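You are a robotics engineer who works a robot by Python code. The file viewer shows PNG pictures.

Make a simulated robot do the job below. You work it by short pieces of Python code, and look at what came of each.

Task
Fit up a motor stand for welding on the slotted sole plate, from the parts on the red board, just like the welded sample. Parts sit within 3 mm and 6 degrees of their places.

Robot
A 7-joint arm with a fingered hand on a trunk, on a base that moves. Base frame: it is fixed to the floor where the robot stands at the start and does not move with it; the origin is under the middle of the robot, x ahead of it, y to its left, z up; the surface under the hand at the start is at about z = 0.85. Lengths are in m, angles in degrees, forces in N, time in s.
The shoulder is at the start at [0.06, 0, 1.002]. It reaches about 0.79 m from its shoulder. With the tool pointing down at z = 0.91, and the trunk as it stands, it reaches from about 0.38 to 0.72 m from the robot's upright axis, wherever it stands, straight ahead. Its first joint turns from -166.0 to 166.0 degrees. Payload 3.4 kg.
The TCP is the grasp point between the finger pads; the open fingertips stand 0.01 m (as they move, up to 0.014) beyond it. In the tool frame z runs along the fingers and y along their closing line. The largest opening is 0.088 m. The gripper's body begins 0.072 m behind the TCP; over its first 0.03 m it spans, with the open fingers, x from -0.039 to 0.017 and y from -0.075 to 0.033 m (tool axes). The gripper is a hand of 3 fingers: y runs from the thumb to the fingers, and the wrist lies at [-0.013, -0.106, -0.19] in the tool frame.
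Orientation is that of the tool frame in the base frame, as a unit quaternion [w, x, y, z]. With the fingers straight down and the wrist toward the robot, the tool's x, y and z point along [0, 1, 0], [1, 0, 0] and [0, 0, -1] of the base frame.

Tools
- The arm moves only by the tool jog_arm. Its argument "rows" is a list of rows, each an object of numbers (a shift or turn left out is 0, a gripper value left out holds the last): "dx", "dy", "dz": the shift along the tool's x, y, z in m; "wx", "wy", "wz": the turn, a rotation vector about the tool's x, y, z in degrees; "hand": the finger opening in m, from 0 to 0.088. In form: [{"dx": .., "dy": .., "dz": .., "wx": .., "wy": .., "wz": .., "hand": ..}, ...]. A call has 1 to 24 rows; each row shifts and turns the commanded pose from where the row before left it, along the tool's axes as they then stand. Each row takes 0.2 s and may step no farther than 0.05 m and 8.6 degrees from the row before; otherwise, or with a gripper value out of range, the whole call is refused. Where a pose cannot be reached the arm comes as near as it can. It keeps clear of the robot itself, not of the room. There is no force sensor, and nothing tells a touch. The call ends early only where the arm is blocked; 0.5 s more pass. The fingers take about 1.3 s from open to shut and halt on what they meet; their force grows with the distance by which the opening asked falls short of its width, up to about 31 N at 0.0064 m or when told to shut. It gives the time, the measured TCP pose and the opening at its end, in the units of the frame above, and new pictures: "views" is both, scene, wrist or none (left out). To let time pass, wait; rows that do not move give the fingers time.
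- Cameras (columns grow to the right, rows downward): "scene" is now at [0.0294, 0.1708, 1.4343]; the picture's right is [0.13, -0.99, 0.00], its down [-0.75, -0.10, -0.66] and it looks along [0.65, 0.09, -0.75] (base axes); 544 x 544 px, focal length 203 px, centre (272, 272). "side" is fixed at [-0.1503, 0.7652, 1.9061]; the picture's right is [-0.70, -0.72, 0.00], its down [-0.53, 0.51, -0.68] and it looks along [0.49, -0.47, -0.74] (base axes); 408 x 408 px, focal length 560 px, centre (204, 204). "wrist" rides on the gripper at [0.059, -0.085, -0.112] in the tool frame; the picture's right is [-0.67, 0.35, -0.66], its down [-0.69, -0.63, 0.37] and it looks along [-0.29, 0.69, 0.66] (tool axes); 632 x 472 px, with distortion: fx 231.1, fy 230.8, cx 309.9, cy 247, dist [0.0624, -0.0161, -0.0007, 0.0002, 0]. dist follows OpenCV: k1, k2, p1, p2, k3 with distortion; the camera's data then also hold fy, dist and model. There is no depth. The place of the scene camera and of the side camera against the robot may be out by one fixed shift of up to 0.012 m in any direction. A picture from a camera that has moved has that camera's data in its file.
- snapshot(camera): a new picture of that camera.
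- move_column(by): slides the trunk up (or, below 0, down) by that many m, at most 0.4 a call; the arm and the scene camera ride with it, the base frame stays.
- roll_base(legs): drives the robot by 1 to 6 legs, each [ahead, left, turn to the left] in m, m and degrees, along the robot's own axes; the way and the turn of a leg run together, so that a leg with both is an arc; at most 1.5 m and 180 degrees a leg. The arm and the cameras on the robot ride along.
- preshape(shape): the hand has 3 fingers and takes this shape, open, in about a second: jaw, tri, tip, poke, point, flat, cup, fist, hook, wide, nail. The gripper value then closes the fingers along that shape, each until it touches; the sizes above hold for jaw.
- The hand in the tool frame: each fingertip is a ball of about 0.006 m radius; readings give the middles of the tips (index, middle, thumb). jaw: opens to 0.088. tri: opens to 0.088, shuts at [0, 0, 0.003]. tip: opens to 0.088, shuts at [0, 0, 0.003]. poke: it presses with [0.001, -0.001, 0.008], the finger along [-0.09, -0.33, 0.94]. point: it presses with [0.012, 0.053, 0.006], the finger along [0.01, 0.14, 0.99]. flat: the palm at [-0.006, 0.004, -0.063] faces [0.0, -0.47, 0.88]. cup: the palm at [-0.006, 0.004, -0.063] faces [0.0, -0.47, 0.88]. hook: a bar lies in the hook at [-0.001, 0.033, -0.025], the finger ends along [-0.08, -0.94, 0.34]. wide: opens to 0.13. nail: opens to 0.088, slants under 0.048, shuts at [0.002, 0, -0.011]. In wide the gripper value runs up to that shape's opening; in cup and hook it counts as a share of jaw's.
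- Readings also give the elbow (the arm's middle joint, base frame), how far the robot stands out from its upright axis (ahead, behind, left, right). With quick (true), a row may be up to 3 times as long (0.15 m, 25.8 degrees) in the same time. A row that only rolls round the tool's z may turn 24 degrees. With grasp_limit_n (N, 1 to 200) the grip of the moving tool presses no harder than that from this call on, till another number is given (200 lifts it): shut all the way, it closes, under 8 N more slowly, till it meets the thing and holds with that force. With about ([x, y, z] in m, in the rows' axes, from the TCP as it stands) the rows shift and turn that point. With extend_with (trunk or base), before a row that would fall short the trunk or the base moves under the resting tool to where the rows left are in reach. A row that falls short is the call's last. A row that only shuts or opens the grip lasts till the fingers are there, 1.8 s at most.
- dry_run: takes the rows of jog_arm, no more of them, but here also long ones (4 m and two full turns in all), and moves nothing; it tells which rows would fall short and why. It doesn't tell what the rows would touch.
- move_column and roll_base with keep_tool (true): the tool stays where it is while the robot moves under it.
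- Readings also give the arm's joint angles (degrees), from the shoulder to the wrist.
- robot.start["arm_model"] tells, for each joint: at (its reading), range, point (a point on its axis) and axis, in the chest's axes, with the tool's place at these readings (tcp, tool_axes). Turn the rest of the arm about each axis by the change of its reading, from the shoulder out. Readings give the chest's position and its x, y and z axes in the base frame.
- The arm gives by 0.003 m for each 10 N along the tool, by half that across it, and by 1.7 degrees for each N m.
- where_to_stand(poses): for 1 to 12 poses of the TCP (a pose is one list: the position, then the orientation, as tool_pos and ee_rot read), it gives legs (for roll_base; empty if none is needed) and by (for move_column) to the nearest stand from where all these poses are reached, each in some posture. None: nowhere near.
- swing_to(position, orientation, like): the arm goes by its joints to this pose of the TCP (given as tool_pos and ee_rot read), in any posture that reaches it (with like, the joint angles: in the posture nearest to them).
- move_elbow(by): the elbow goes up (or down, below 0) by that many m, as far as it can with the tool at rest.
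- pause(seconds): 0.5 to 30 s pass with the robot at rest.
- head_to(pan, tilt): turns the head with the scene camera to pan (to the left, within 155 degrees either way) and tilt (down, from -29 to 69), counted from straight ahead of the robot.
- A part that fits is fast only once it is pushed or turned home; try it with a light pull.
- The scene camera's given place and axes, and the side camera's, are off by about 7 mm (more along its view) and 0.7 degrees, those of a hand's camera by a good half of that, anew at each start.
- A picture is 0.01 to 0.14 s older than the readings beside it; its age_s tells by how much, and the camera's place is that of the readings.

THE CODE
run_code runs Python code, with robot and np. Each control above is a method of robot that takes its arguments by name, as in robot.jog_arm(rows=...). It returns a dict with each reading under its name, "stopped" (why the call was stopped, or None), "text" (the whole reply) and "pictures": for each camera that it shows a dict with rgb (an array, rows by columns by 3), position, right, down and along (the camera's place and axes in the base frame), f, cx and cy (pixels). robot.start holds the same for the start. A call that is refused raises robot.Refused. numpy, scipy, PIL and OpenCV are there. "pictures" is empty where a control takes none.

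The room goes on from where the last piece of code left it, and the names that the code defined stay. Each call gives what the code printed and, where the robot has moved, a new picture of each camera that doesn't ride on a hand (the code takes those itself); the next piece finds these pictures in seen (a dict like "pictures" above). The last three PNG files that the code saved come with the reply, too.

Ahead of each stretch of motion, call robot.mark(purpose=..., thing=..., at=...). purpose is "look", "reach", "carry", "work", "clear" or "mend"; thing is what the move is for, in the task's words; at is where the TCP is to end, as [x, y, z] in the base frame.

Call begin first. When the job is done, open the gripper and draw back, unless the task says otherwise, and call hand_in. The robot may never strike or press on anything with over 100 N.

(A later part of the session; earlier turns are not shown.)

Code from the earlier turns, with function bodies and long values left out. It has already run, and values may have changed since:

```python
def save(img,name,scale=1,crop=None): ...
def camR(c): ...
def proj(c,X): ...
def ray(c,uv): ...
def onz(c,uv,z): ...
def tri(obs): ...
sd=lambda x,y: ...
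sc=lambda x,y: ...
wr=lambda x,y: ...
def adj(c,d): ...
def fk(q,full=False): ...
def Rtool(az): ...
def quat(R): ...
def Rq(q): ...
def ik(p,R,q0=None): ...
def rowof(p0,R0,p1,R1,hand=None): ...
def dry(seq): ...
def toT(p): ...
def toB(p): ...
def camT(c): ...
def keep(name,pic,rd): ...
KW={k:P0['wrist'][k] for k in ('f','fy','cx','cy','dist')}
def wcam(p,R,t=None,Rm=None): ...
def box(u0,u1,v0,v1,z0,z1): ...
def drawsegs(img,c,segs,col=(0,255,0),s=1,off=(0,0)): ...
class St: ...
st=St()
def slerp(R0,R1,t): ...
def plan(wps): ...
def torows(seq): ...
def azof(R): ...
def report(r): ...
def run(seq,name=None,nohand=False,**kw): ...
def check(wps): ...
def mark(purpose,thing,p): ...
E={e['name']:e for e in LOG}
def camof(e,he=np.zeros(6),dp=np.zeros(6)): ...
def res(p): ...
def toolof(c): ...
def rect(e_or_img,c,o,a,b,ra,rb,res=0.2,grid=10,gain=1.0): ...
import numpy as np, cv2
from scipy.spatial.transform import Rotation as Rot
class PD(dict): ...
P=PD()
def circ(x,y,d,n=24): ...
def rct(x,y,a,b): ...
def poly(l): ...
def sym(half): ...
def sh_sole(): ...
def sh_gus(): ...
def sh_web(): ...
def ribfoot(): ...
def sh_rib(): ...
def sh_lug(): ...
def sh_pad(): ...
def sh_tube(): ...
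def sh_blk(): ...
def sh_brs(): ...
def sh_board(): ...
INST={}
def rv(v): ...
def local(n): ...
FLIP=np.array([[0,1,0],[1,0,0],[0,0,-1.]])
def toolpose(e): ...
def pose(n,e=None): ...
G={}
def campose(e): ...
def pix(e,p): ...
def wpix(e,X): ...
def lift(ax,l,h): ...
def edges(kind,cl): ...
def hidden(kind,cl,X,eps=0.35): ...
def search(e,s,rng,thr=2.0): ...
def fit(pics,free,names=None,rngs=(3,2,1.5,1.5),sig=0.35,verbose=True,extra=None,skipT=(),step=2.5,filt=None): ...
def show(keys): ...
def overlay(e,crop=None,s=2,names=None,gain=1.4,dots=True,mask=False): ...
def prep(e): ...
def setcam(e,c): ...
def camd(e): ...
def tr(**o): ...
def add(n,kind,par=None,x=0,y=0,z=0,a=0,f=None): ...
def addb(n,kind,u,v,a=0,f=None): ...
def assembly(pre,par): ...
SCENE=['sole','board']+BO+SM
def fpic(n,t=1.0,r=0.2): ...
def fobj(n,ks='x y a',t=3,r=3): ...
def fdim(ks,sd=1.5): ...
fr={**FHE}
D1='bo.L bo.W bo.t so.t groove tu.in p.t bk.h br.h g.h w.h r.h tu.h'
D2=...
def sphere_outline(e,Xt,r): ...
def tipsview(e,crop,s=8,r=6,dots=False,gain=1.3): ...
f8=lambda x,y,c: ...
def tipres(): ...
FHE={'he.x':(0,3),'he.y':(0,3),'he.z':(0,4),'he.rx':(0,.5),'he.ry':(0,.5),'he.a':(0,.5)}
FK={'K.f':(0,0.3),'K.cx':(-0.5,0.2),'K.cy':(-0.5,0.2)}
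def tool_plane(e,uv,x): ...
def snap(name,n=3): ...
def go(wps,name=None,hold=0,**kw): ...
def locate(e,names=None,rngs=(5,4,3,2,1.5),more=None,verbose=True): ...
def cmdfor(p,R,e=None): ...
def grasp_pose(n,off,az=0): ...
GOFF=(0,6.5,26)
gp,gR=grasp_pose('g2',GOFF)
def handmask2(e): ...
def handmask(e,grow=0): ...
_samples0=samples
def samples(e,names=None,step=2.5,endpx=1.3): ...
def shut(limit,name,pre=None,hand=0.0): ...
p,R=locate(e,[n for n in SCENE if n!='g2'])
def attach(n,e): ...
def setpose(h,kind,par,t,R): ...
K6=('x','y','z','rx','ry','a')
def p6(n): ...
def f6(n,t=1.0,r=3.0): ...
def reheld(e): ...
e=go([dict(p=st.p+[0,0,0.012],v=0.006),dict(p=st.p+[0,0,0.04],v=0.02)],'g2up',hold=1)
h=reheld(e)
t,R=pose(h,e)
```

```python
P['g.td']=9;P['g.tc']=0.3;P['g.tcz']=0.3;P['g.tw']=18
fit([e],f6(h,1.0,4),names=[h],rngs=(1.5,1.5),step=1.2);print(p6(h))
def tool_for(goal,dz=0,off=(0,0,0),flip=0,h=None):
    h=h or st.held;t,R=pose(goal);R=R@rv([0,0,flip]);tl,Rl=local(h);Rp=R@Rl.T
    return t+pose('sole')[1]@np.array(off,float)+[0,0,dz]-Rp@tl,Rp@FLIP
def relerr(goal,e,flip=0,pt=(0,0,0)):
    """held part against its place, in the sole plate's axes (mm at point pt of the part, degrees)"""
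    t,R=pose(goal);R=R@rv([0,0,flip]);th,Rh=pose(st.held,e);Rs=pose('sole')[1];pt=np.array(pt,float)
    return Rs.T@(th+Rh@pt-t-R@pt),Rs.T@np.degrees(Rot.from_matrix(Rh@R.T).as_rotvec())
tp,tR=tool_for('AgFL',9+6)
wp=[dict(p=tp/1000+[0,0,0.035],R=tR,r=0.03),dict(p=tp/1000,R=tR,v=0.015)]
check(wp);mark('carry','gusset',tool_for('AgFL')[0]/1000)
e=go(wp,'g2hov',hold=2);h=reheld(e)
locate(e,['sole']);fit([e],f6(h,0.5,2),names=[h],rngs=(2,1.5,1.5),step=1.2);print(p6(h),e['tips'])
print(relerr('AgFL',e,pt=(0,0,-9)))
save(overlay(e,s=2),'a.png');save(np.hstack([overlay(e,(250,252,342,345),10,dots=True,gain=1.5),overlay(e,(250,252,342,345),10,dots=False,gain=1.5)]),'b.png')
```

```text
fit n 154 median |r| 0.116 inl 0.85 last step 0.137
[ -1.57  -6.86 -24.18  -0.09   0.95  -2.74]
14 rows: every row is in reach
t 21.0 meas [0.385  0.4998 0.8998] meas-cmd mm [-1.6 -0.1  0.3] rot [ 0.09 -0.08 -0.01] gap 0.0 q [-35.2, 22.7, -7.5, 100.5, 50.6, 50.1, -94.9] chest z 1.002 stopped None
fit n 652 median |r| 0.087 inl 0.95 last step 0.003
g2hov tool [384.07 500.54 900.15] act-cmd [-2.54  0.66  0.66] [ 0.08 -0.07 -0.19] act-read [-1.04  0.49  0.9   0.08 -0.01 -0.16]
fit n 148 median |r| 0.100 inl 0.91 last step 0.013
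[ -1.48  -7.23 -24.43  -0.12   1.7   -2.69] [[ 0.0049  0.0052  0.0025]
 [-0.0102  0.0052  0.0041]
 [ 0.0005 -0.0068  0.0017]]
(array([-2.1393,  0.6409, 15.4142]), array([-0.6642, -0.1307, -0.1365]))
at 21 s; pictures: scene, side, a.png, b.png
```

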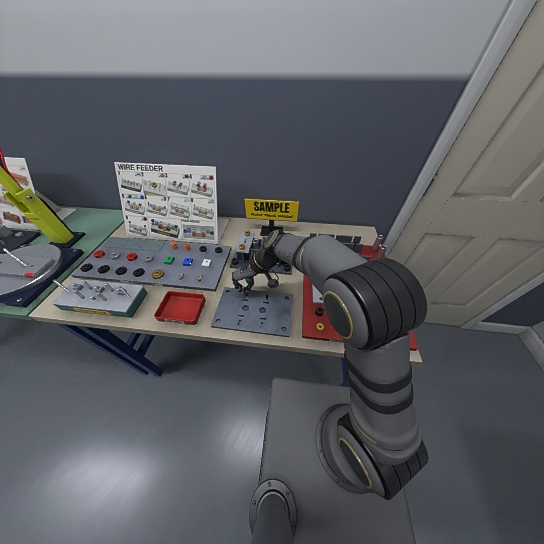

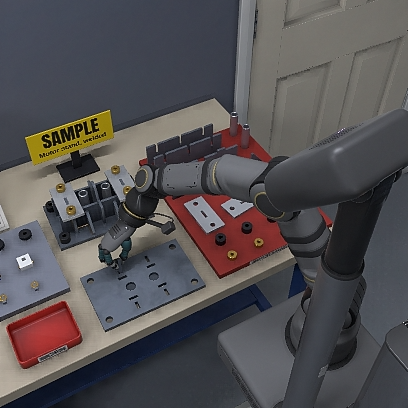

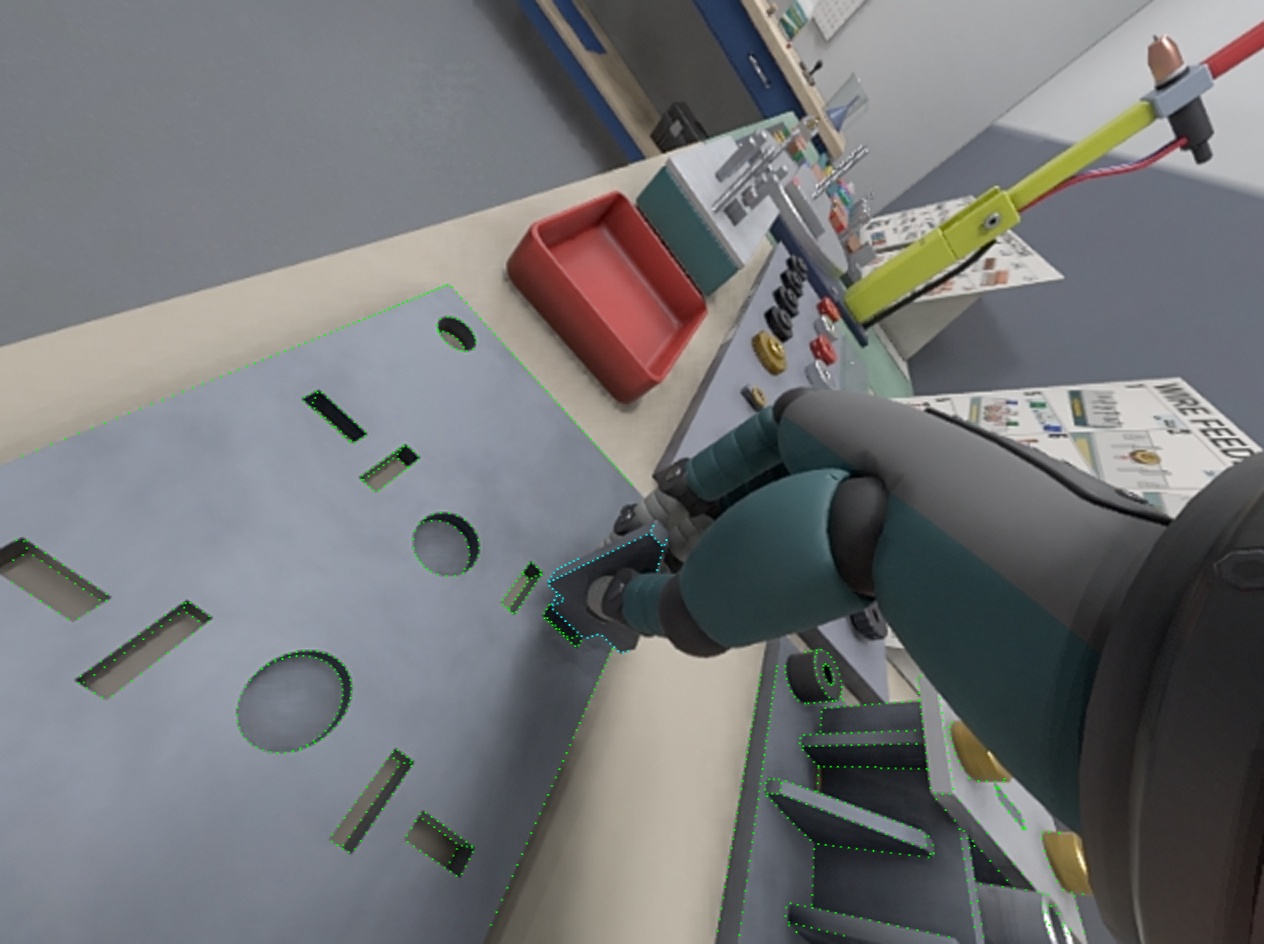

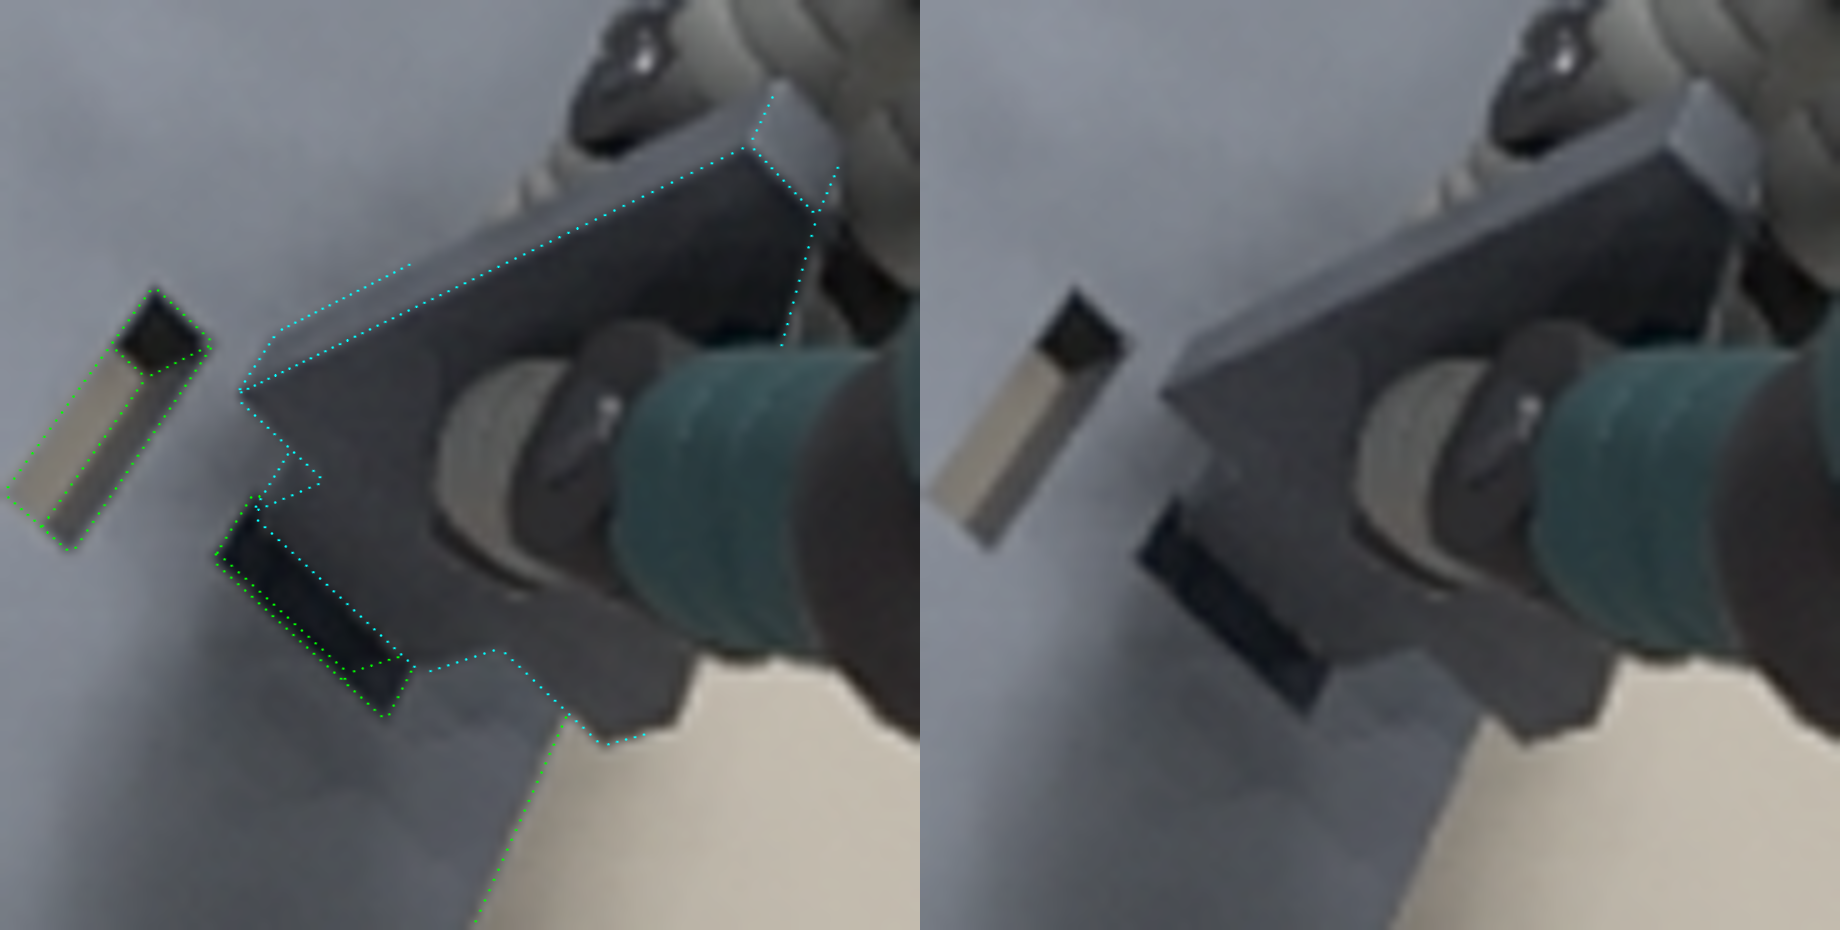

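```python
def samples(e,names=None,step=2.5,endpx=1.3):
    out=_samples0(e,names,step,endpx)
    if 'fixed' in e: return out
    f=handmask2(e)[1];p,R=toolpose(e)
    for n in list(out):
        s=out[n];t,Ro=pose(n,e);Xt=(t+s['L']@Ro.T-p)@R
        ok=(f[np.round(s['uv'][:,1]).astype(int),np.round(s['uv'][:,0]).astype(int)]==0)|((Xt[:,1]<e['tips'][0][1]*1000-0.5)&(Xt[:,2]>-60)&(Xt[:,0]>-25))
        if ok.any(): out[n]={k:v[ok] for k,v in s.items()}
        else: del out[n]
    return out
PICS=[E[n] for n in('start','stand','V1','V2','V3b','g2pre','g2up','g2hov')]
def bigfit(PICS,more={},rngs=(1.5,1.5)):
    fr2=dict(fr);fr2.update(FK);fr2.update(more)
    for k in('t','g.a','g.ch','r.tw'): fr2.pop(k,None)
    for e in PICS[1:]: fr2.update(fpic(e['name'],0.8,0.12))
    names=[n for n in INST if INST[n][1]!='hand']
    fit(PICS,fr2,names=names,rngs=rngs,extra=tipres);show(FHE);show(FK);show(D1.split());show(D2.split());show(fobj('sole','x y z a'));show(fobj('board','x y z a'))
bigfit(PICS)
def look(goal,flip=0,pt=(0,0,0),names=('sole',),pr=(0.5,2),rngs=(2,1.5,1.5),e=None,step=1.2):
    e=e or st.e;h=reheld(e);locate(e,list(names));fit([e],f6(h,*pr),names=[h],rngs=rngs,step=step)
    d,w=relerr(goal,e,flip,pt);print('in hand',p6(h),'sd',np.round([G['sd'][h+'.'+k] for k in K6],2),'| off',np.round(d,2),'rot',np.round(w,2));return d,w
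look('AgFL',pt=(0,0,-9))
e=go([dict(**cmdfor(*tool_for('AgFL',9+1.2)),v=0.004)],'g2low',hold=2)
look('AgFL',pt=(0,0,-9))
def closeup(e,crop=(250,252,342,345),s=10,gain=1.5,fn='b.png'): save(np.hstack([overlay(e,crop,s,dots=True,gain=gain),overlay(e,crop,s,dots=False,gain=gain)]),fn)
closeup(e)
```

```text
fit n 14367 median |r| 0.129 inl 0.90 last step 0.090
he.x=-0.38(0.33)  he.y=-0.35(0.36)  he.z=5.51(0.56)  he.rx=-0.35(0.05)  he.ry=0.41(0.05)  he.a=0.36(0.11)
K.f=-0.42(0.09)  K.cx=-0.69(0.08)  K.cy=-0.31(0.06)
bo.L=319.49(0.12)  bo.W=429.58(0.34)  bo.t=15.53(0.13)  so.t=9.83(0.03)  groove=12.41(0.05)  tu.in=12.03(0.17)  p.t=7.78(0.03)  bk.h=17.44(0.05)  br.h=11.83(0.06)  g.h=49.85(0.06)  w.h=59.66(0.04)  r.h=60.15(0.04)  tu.h=81.76(0.12)
t=6.00(0.00)  so.W=150.16(0.05)  so.hu=56.07(0.03)  so.hv=102.00(0.03)  so.hd=16.49(0.05)  so.wu=30.00(0.02)  so.wv=35.01(0.03)  so.sw=6.55(0.02)  so.wl=20.56(0.05)  so.gu=51.65(0.03)  so.gv=34.99(0.02)  so.gl=18.54(0.06)  so.tv=28.01(0.02)  so.td=22.53(0.04)  so.tz=7.83(0.11)  g.a=17.90(0.00)  g.b=19.85(0.07)  g.top=5.69(0.06)  g.toe=7.88(0.11)  g.ch=0.30(0.00)  w.L=199.51(0.08)  w.sw=6.71(0.04)  w.sd=30.37(0.09)  w.s=69.93(0.02)  r.L=99.73(0.05)  r.sw=6.68(0.06)  r.sd=30.72(0.10)  r.tw=25.19(0.00)  r.th=7.83(0.05)  l.a=8.00(0.07)  l.h=34.95(0.04)  l.b=15.92(0.07)  l.h2=28.14(0.11)  l.c=23.93(0.05)  l.hz=19.25(0.05)  l.hd=13.89(0.05)  p.L=109.95(0.05)  p.W=51.80(0.02)  p.sl=24.91(0.06)  p.sw=6.87(0.02)  p.hu=40.03(0.02)  p.hd=12.81(0.03)  tu.d=22.16(0.06)  tu.di=15.35(0.11)  bk.d=25.56(0.04)  bk.di=10.12(0.06)  br.d=21.01(0.05)  br.di=8.82(0.07)
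sole.x=341.77(0.54)  sole.y=464.65(0.37)  sole.z=860.10(0.64)  sole.a=-0.95(0.10)
board.x=481.80(0.49)  board.y=147.64(0.39)  board.z=866.03(0.63)  board.a=-0.04(0.10)
fit n 656 median |r| 0.069 inl 0.95 last step 0.005
g2hov tool [384.63 500.34 900.02] act-cmd [-1.98  0.46  0.53] [ 0.07 -0.09 -0.14] act-read [-0.48  0.29  0.77  0.06 -0.02 -0.11]
fit n 204 median |r| 0.114 inl 0.85 last step 0.011
in hand [ -1.31  -7.3  -24.67  -0.14   1.69  -2.93] sd [0.18 0.12 0.28 0.1  0.17 0.21] | off [-2.03  0.78 15.23] rot [-0.68 -0.17 -0.21]
t 22.1 meas [0.389  0.4979 0.8944] meas-cmd mm [ 0.3 -0.7 -0.1] rot [ 0.21 -0.13  0.13] gap 0.0 q [-34.1, 23.7, -7.1, 100.4, 51.9, 50.4, -97.0] chest z 1.002 stopped None
fit n 652 median |r| 0.076 inl 0.97 last step 0.004
g2low tool [387.89 498.77 895.79] act-cmd [-0.83  0.12  1.31] [ 0.07 -0.13  0.02] act-read [-0.94  0.17  1.12 -0.09 -0.03 -0.11]
fit n 201 median |r| 0.092 inl 0.85 last step 0.008
in hand [ -1.    -7.58 -25.1    0.44   1.83  -1.03] sd [0.19 0.13 0.29 0.11 0.19 0.24] | off [ 1.35  0.01 10.57] rot [-0.15  0.52  2.07]
at 22 s; pictures: scene, side, b.png
```

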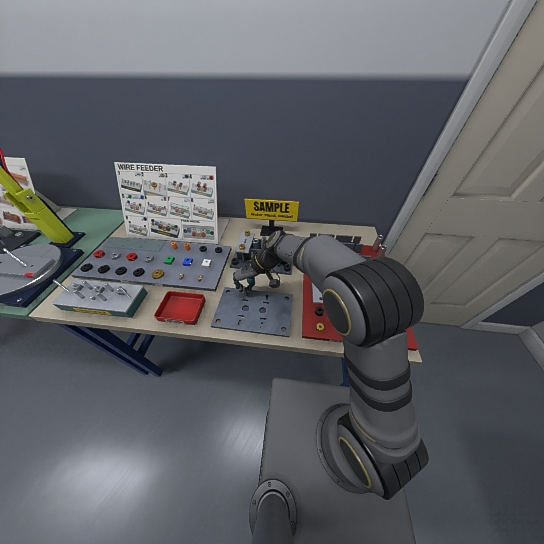

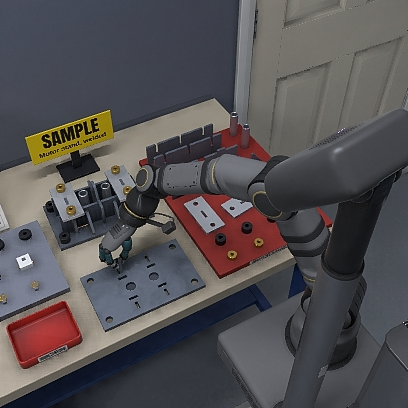

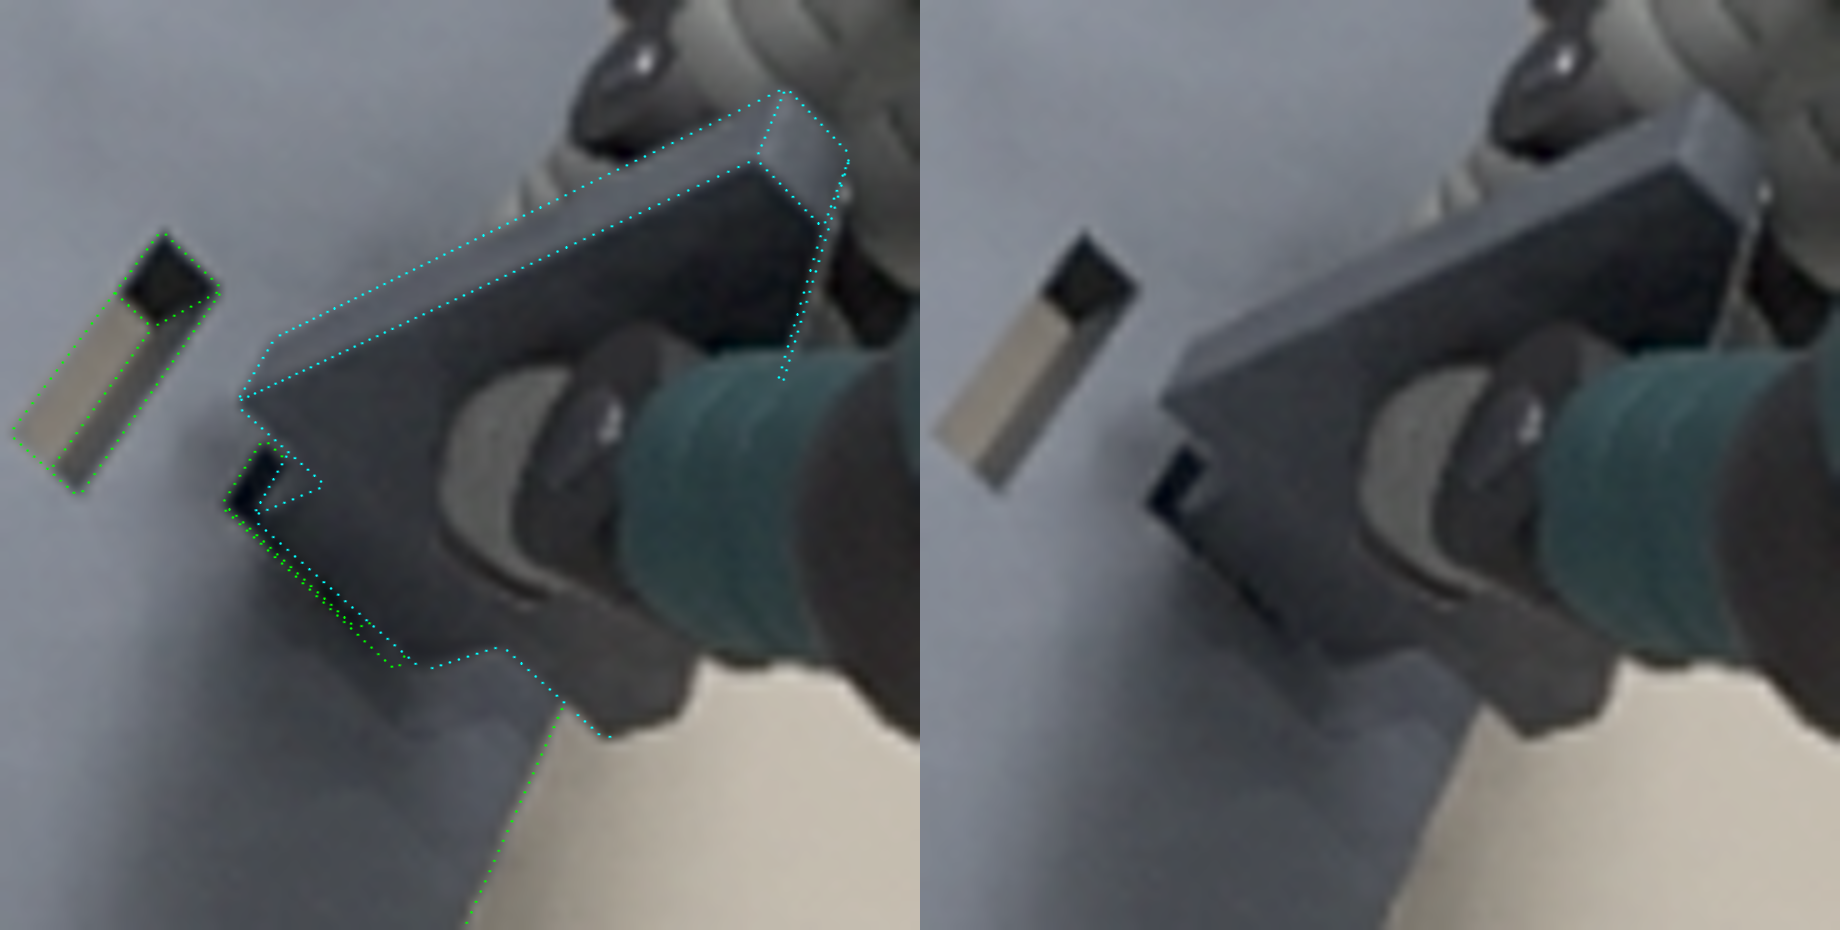

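```python
print(e['tips'])
def wait(s,name):
    r=robot.pause(seconds=s);st.last=r;report(r);return snap(name)
e=wait(1.0,'g2w');look('AgFL',pt=(0,0,-9));print(e['tips'])
a=E['g2low']['img'];b=e['img']
save(np.clip(128+3*(b*a.mean()/b.mean()-a),0,255).astype(np.uint8),'a.png',2)
```

```text
[[ 0.0049  0.0052  0.0025]
 [-0.0102  0.0052  0.0041]
 [-0.0024 -0.0082  0.0018]]
t 23.1 meas [0.3887 0.4981 0.8944] meas-cmd mm [ 0.  -0.6 -0.1] rot [ 0.21 -0.13  0.13] gap 0.0 q [-34.1, 23.7, -7.1, 100.4, 51.9, 50.4, -97.0] chest z 1.002 stopped None
fit n 652 median |r| 0.071 inl 0.96 last step 0.006
g2w tool [387.43 498.7  895.3 ] act-cmd [-1.29  0.06  0.81] [ 0.14 -0.13  0.01] act-read [-1.16 -0.01  0.56 -0.04 -0.02 -0.13]
fit n 195 median |r| 0.120 inl 0.84 last step 0.011
in hand [ -0.92  -7.66 -25.29   0.57   1.96  -0.87] sd [0.19 0.13 0.29 0.11 0.19 0.23] | off [0.96 0.04 9.88] rot [-0.22  0.65  2.22]
[[ 0.0049  0.0052  0.0025]
 [-0.0102  0.0052  0.0041]
 [-0.0024 -0.0082  0.0018]]
at 23 s; pictures: scene, side, a.png
```

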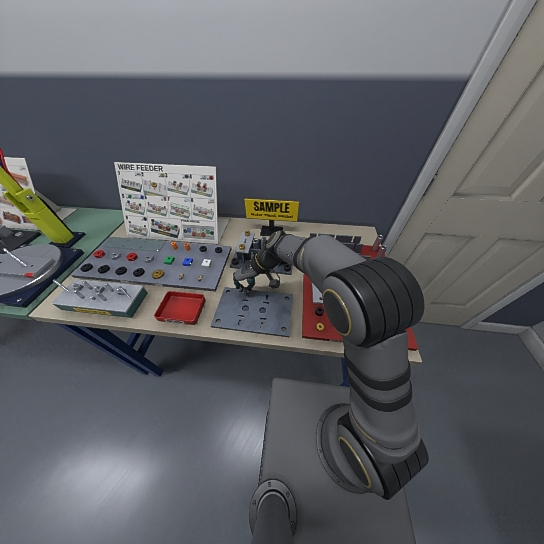

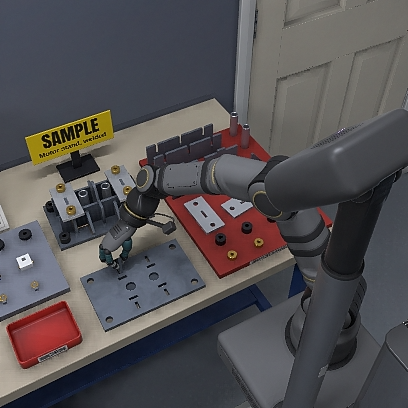

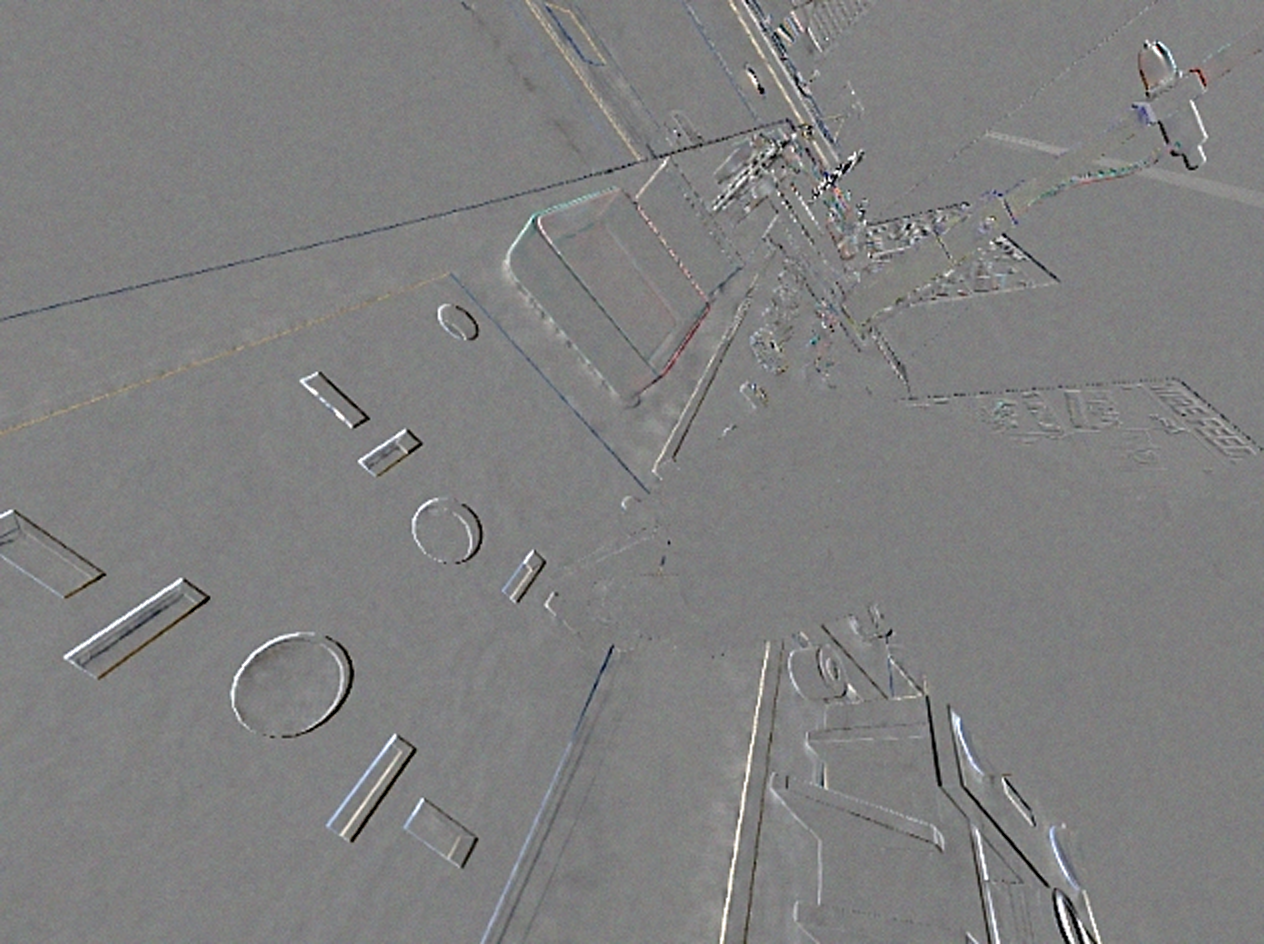

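```python
e=go([dict(**cmdfor(*tool_for('AgFL',9+0.9)),v=0.004)],'g2al',hold=5)
look('AgFL',pt=(0,0,-9));closeup(e)
```

```text
t 24.3 meas [0.387  0.4985 0.896 ] meas-cmd mm [-0.4 -0.2  1.6] rot [-0.14 -0.03  0.02] gap 0.0 q [-34.6, 22.2, -7.1, 102.5, 52.5, 47.7, -96.0] chest z 1.002 stopped None
fit n 645 median |r| 0.074 inl 0.96 last step 0.002
g2al tool [385.77 498.4  895.67] act-cmd [-1.59 -0.39  1.25] [-0.07 -0.06 -0.1 ] act-read [-0.5  -0.22  0.09  0.03 -0.07 -0.06]
fit n 196 median |r| 0.104 inl 0.86 last step 0.118
in hand [ -0.78  -7.73 -25.49   0.64   2.01  -0.85] sd [0.19 0.13 0.29 0.12 0.19 0.24] | off [-0.29 -0.46 10.14] rot [-0.26  0.14 -0.08]
at 24 s; pictures: scene, side, b.png
```

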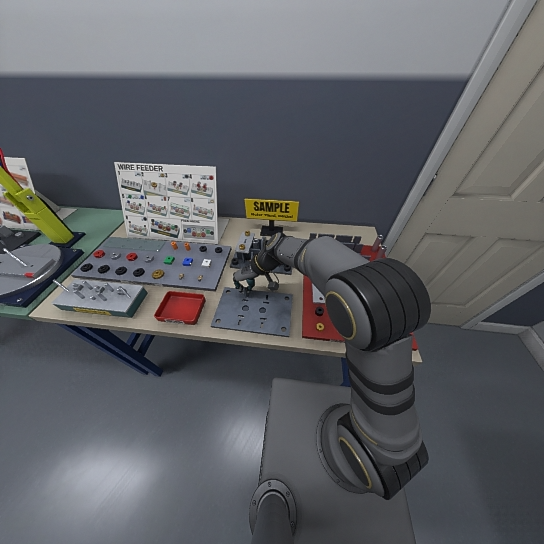

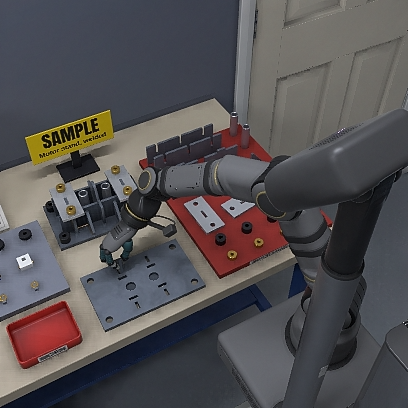

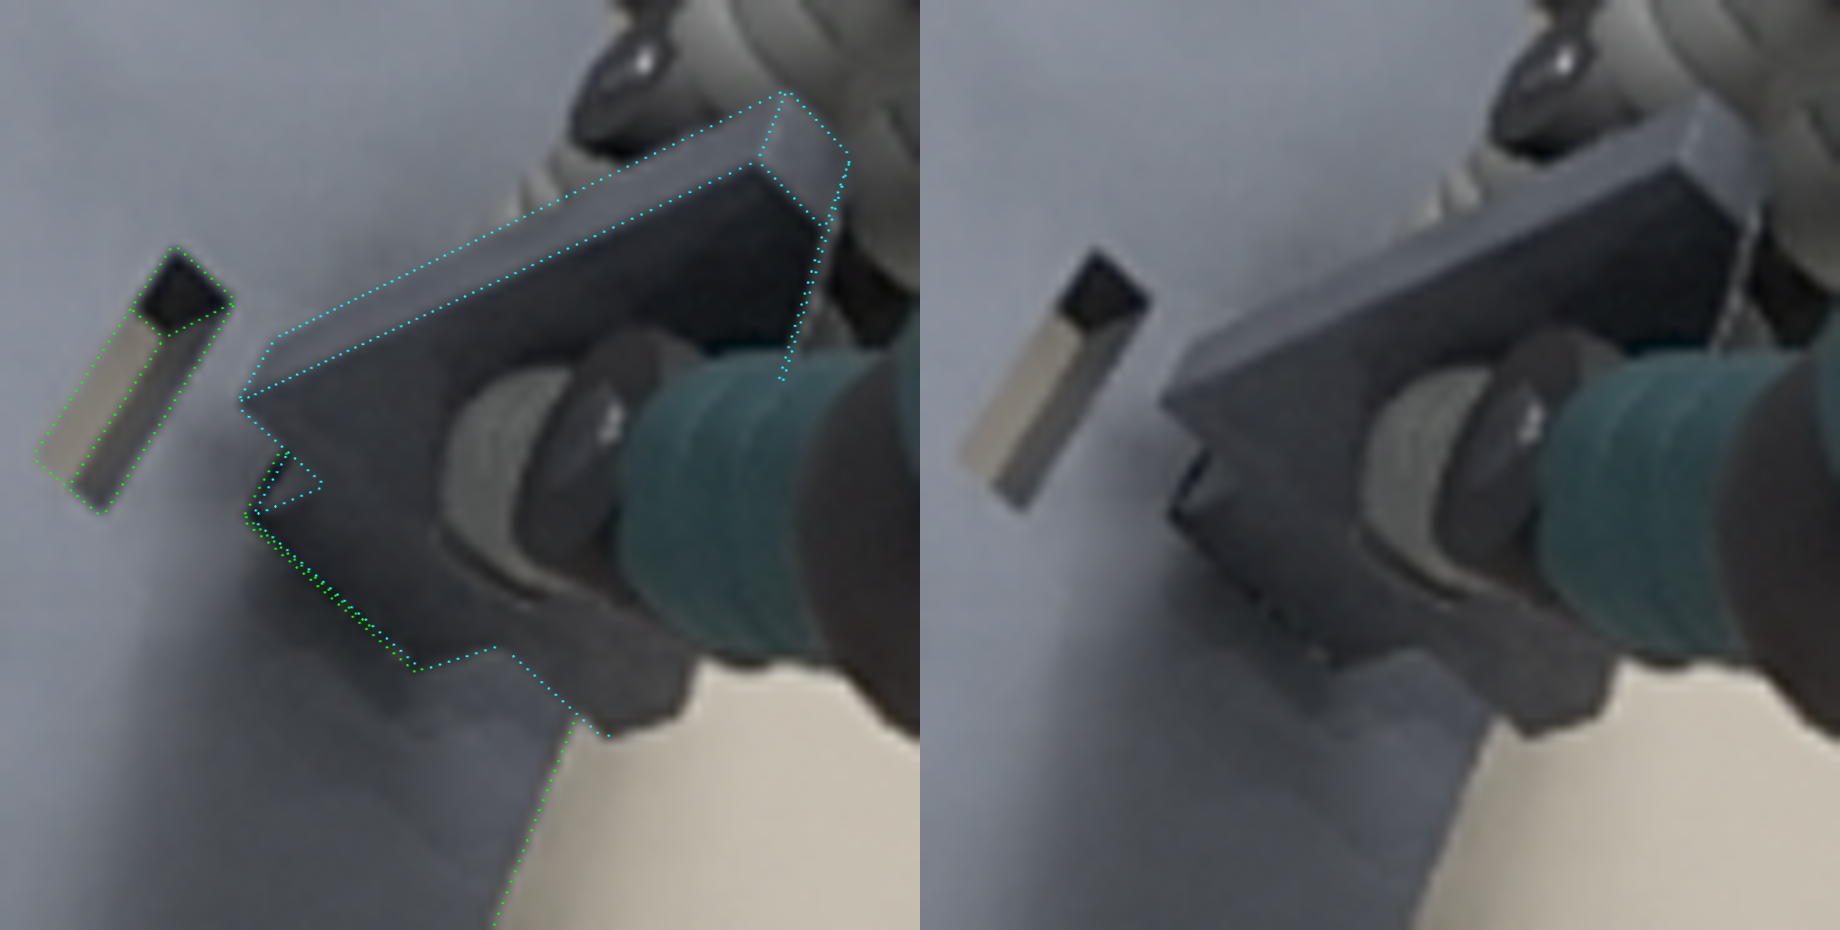

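```python
def W_(goal,dz,off=(0,0,0),v=0.001,flip=0,**k): return dict(**cmdfor(*tool_for(goal,dz,off,flip)),v=v,**k)
mark('work','gusset',tool_for('AgFL')[0]/1000)
e=go([W_('AgFL',8.8,(0.05,0.1,0),0.0007),W_('AgFL',6,(0.05,0.1,0),0.001)],'g2in',hold=2)
look('AgFL',pt=(0,0,-9));closeup(e)
```

```text
t 25.8 meas [0.3862 0.4994 0.89  ] meas-cmd mm [-1.4  0.2 -0.3] rot [ 0.17  0.19 -0.05] gap 0.0 q [-34.2, 22.7, -6.6, 103.0, 53.7, 47.1, -97.4] chest z 1.002 stopped None
fit n 640 median |r| 0.072 inl 0.97 last step 0.005
g2in tool [385.76 499.22 890.52] act-cmd [-1.87  0.05  0.27] [ 0.1   0.11 -0.19] act-read [-0.17 -0.88  0.65 -0.05 -0.06 -0.07]
fit n 173 median |r| 0.084 inl 0.84 last step 0.125
in hand [ -0.61  -8.16 -25.56  -0.33   1.91  -0.97] sd [0.2  0.13 0.31 0.13 0.21 0.24] | off [0.25 0.82 4.93] rot [ 0.28 -0.8  -0.24]
at 26 s; pictures: scene, side, b.png
```

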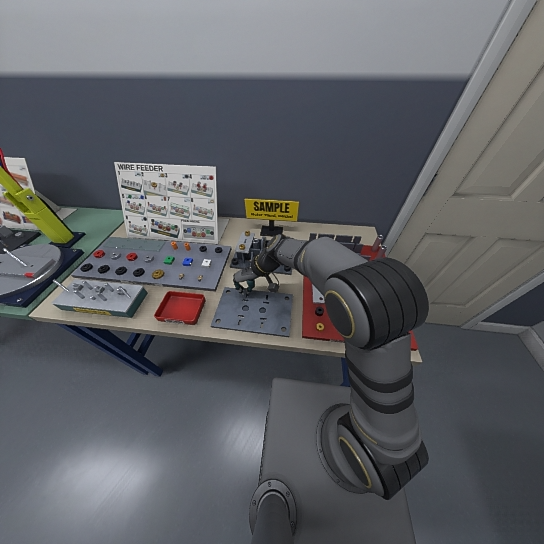

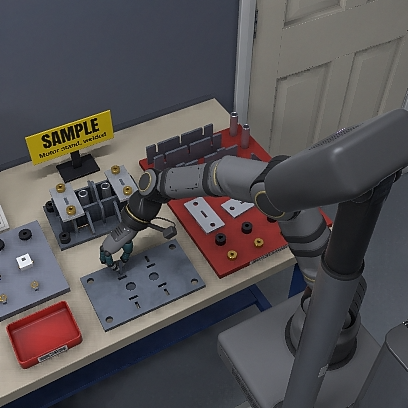

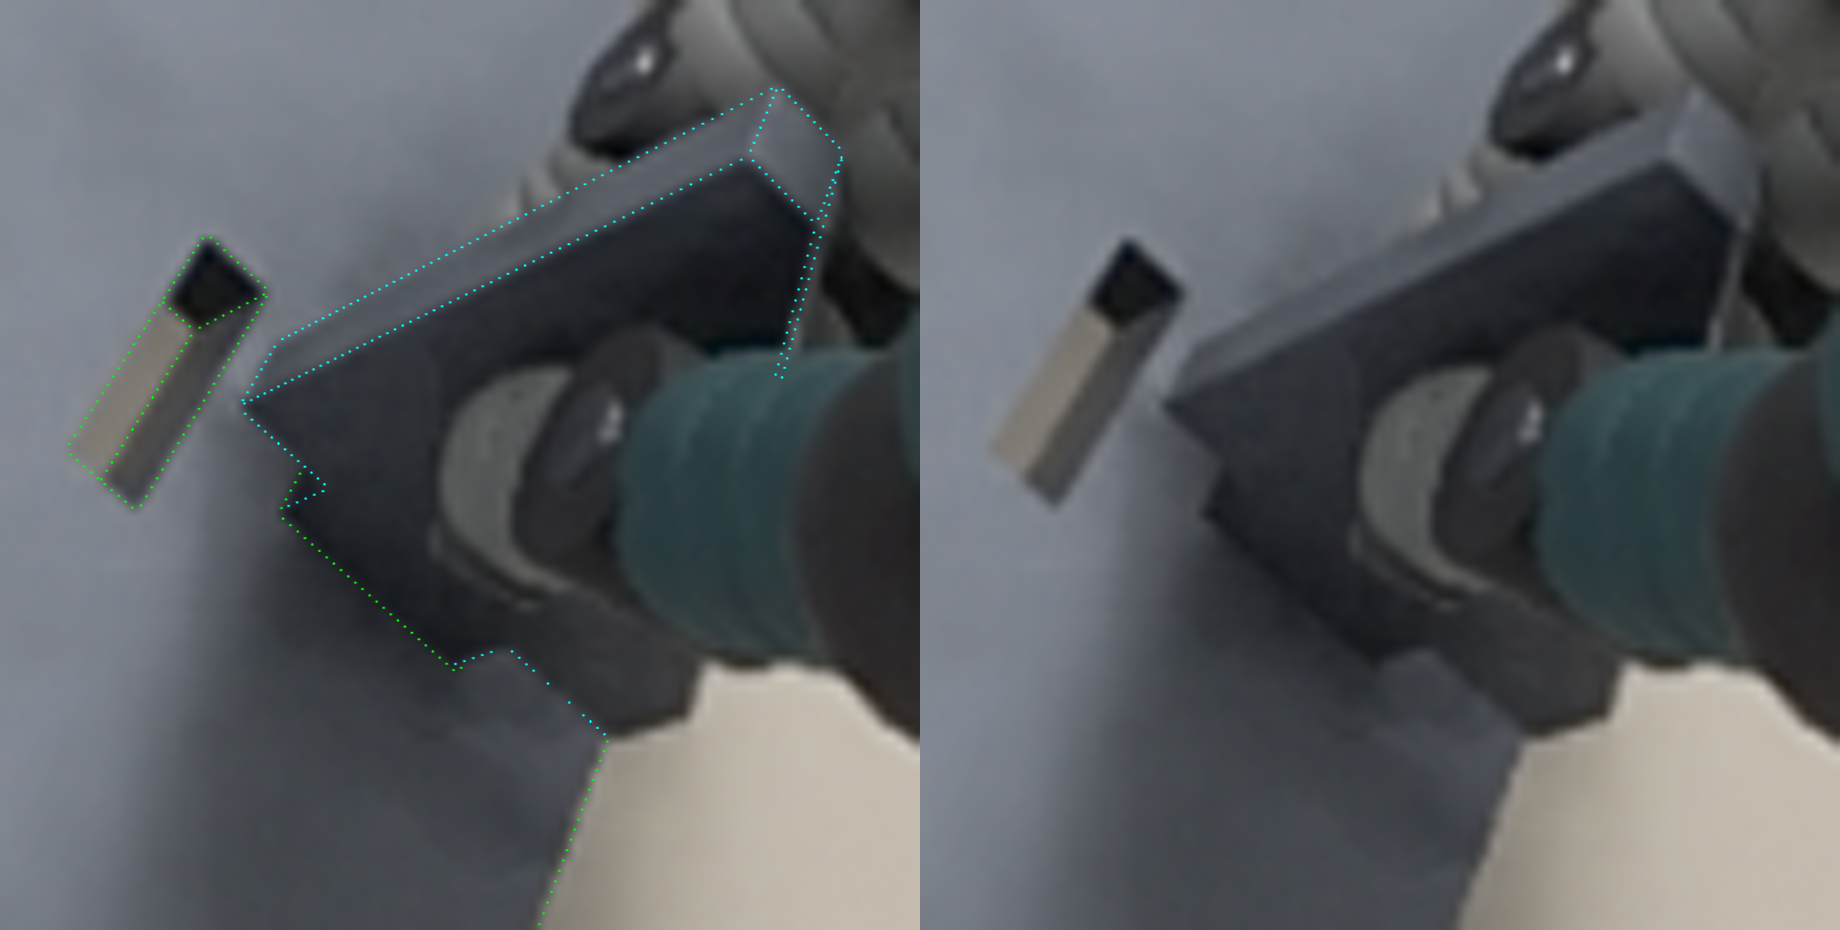

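```python
e=go([dict(p=st.p+[0,-0.0002,-0.0072],v=0.0025)],'g2home',hold=2)
look('AgFL',pt=(0,0,-9));closeup(e,fn='a.png')
```

```text
t 26.9 meas [0.3871 0.4993 0.884 ] meas-cmd mm [-0.6  0.3  0.9] rot [ 0.17  0.19 -0.05] gap 0.0 q [-33.8, 23.6, -6.3, 103.1, 54.4, 46.5, -98.4] chest z 1.0021 stopped None
fit n 640 median |r| 0.076 inl 0.96 last step 0.002
g2home tool [386.26 499.49 884.17] act-cmd [-1.36  0.52  1.11] [ 0.16  0.11 -0.22] act-read [-1.2  -0.64 -0.06  0.01 -0.04 -0.08]
fit n 137 median |r| 0.073 inl 0.93 last step 0.051
in hand [ -0.68  -7.92 -25.76   0.67   2.66  -1.  ] sd [0.4  0.21 0.32 0.21 0.34 0.46] | off [ 0.36  0.94 -1.63] rot [-0.42  0.19 -0.27]
at 27 s; pictures: scene, side, a.png
```

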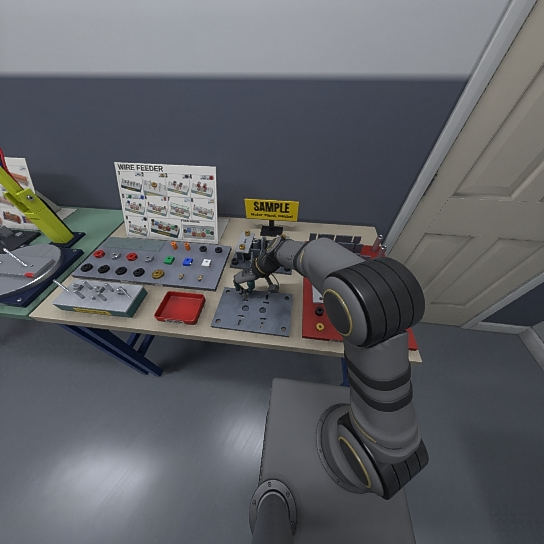

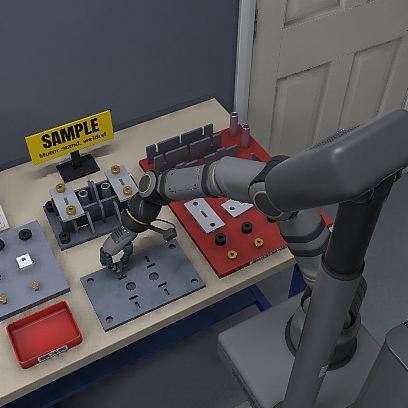

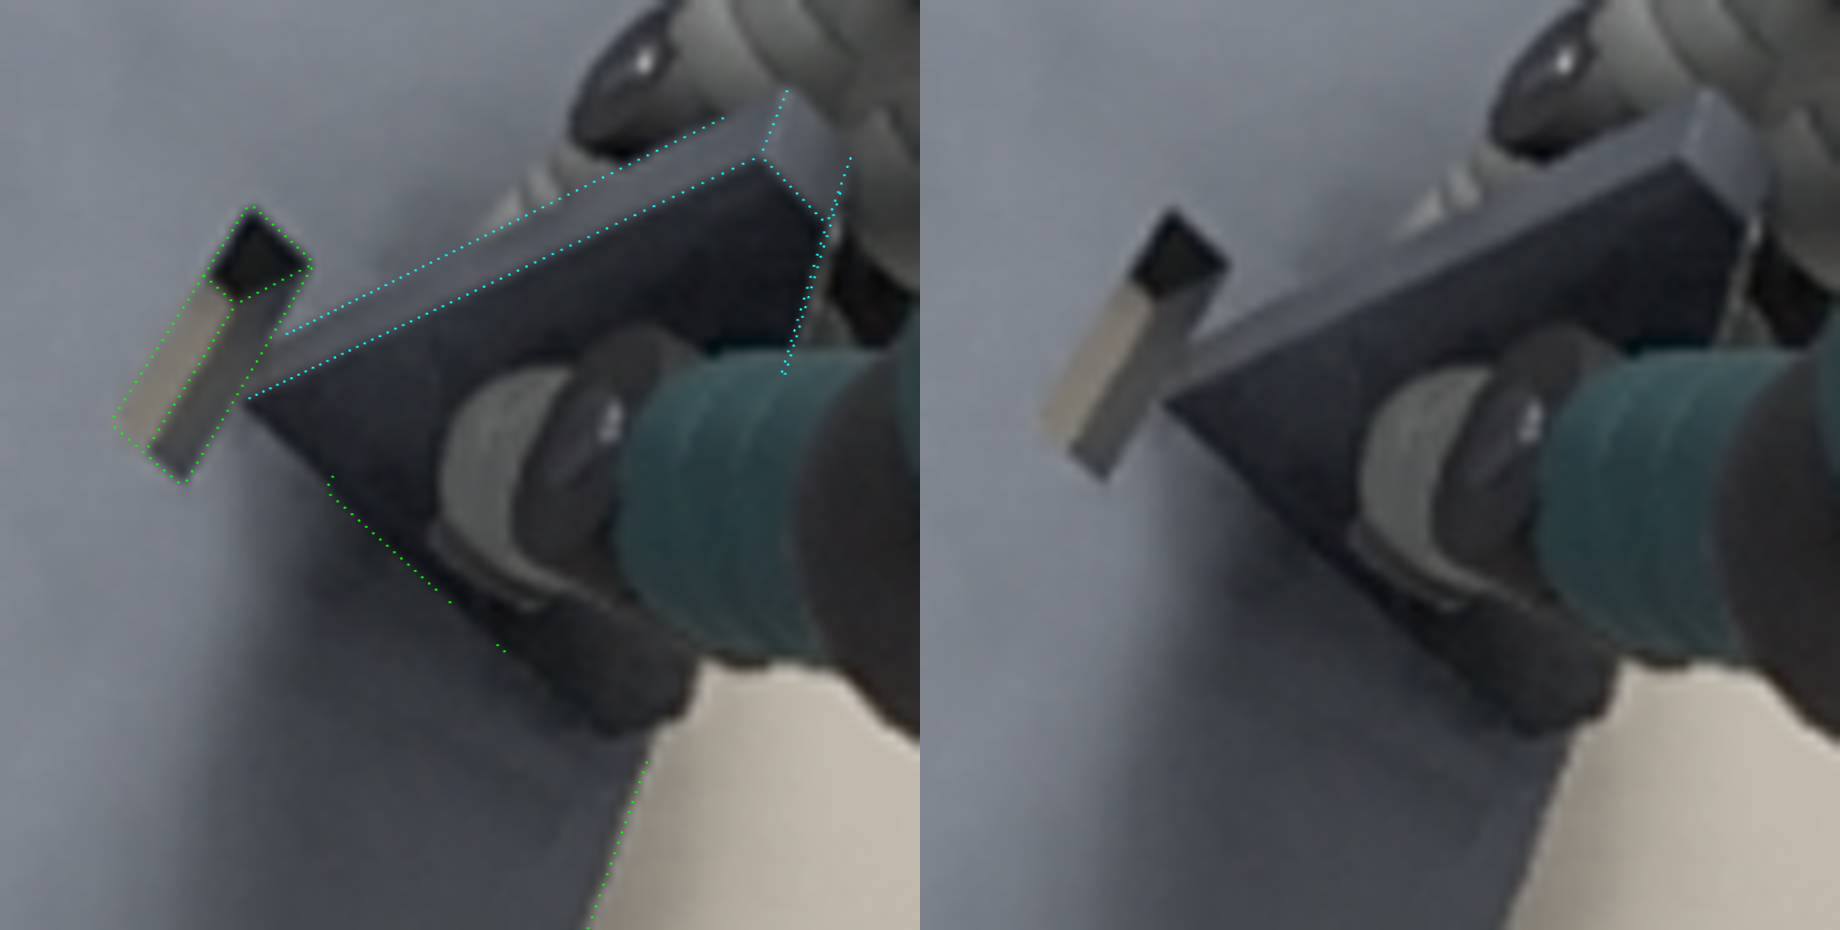

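```python
def release(goal,hand,flip=0):
    SCENE.append(goal);st.held=None
    return run([(st.p,st.R,hand),(st.p,st.R,hand)])
mark('clear','gusset',st.p+[0,0,0.06])
release('AgFL',0.02)
gp,gR=grasp_pose('g1',GOFF)
c=dict(p=(gp-[-0.3,0.5,0.5])/1000,R=gR)
wp=[dict(p=st.p+[0,0,0.075],v=0.025,r=0.03),dict(p=[c['p'][0],c['p'][1],0.965],R=gR,r=0.025),dict(**c,v=0.018)]
check(wp);mark('reach','gusset',gp/1000)
e=go(wp,'g1pre',hold=3);p,R=locate(e);print('to go',np.round(gp-p,2),e['tips'])
save(tipsview(e,(230,210,390,360),7,dots=True),'a.png')
```

```text
t 28.5 meas [0.3861 0.4993 0.8817] meas-cmd mm [-1.5  0.4 -1.4] rot [ 0.17  0.19 -0.05] gap 0.0195 q [-33.8, 23.6, -6.2, 103.2, 54.5, 46.4, -98.5] chest z 1.002 stopped None
18 rows: every row is in reach
t 32.8 meas [0.5279 0.1325 0.8913] meas-cmd mm [ 0.3 -0.8 -0.2] rot [ 0.07  0.09 -0.01] gap 0.0195 q [-13.6, 21.2, -28.1, 107.2, 45.3, 22.7, -47.6] chest z 1.0023 stopped None
fit n 1493 median |r| 0.174 inl 0.92 last step 0.002
g1pre tool [527.36 132.77 890.88] act-cmd [-0.23 -0.61 -0.66] [ 0.06  0.06 -0.03] act-read [-0.4   0.06  0.06 -0.01  0.03 -0.04]
to go [-0.07  1.11  1.16] [[ 0.0056  0.0147  0.0024]
 [-0.0093  0.0163  0.0037]
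 [ 0.0007 -0.0163  0.0023]]
at 33 s; pictures: scene, side, a.png
```

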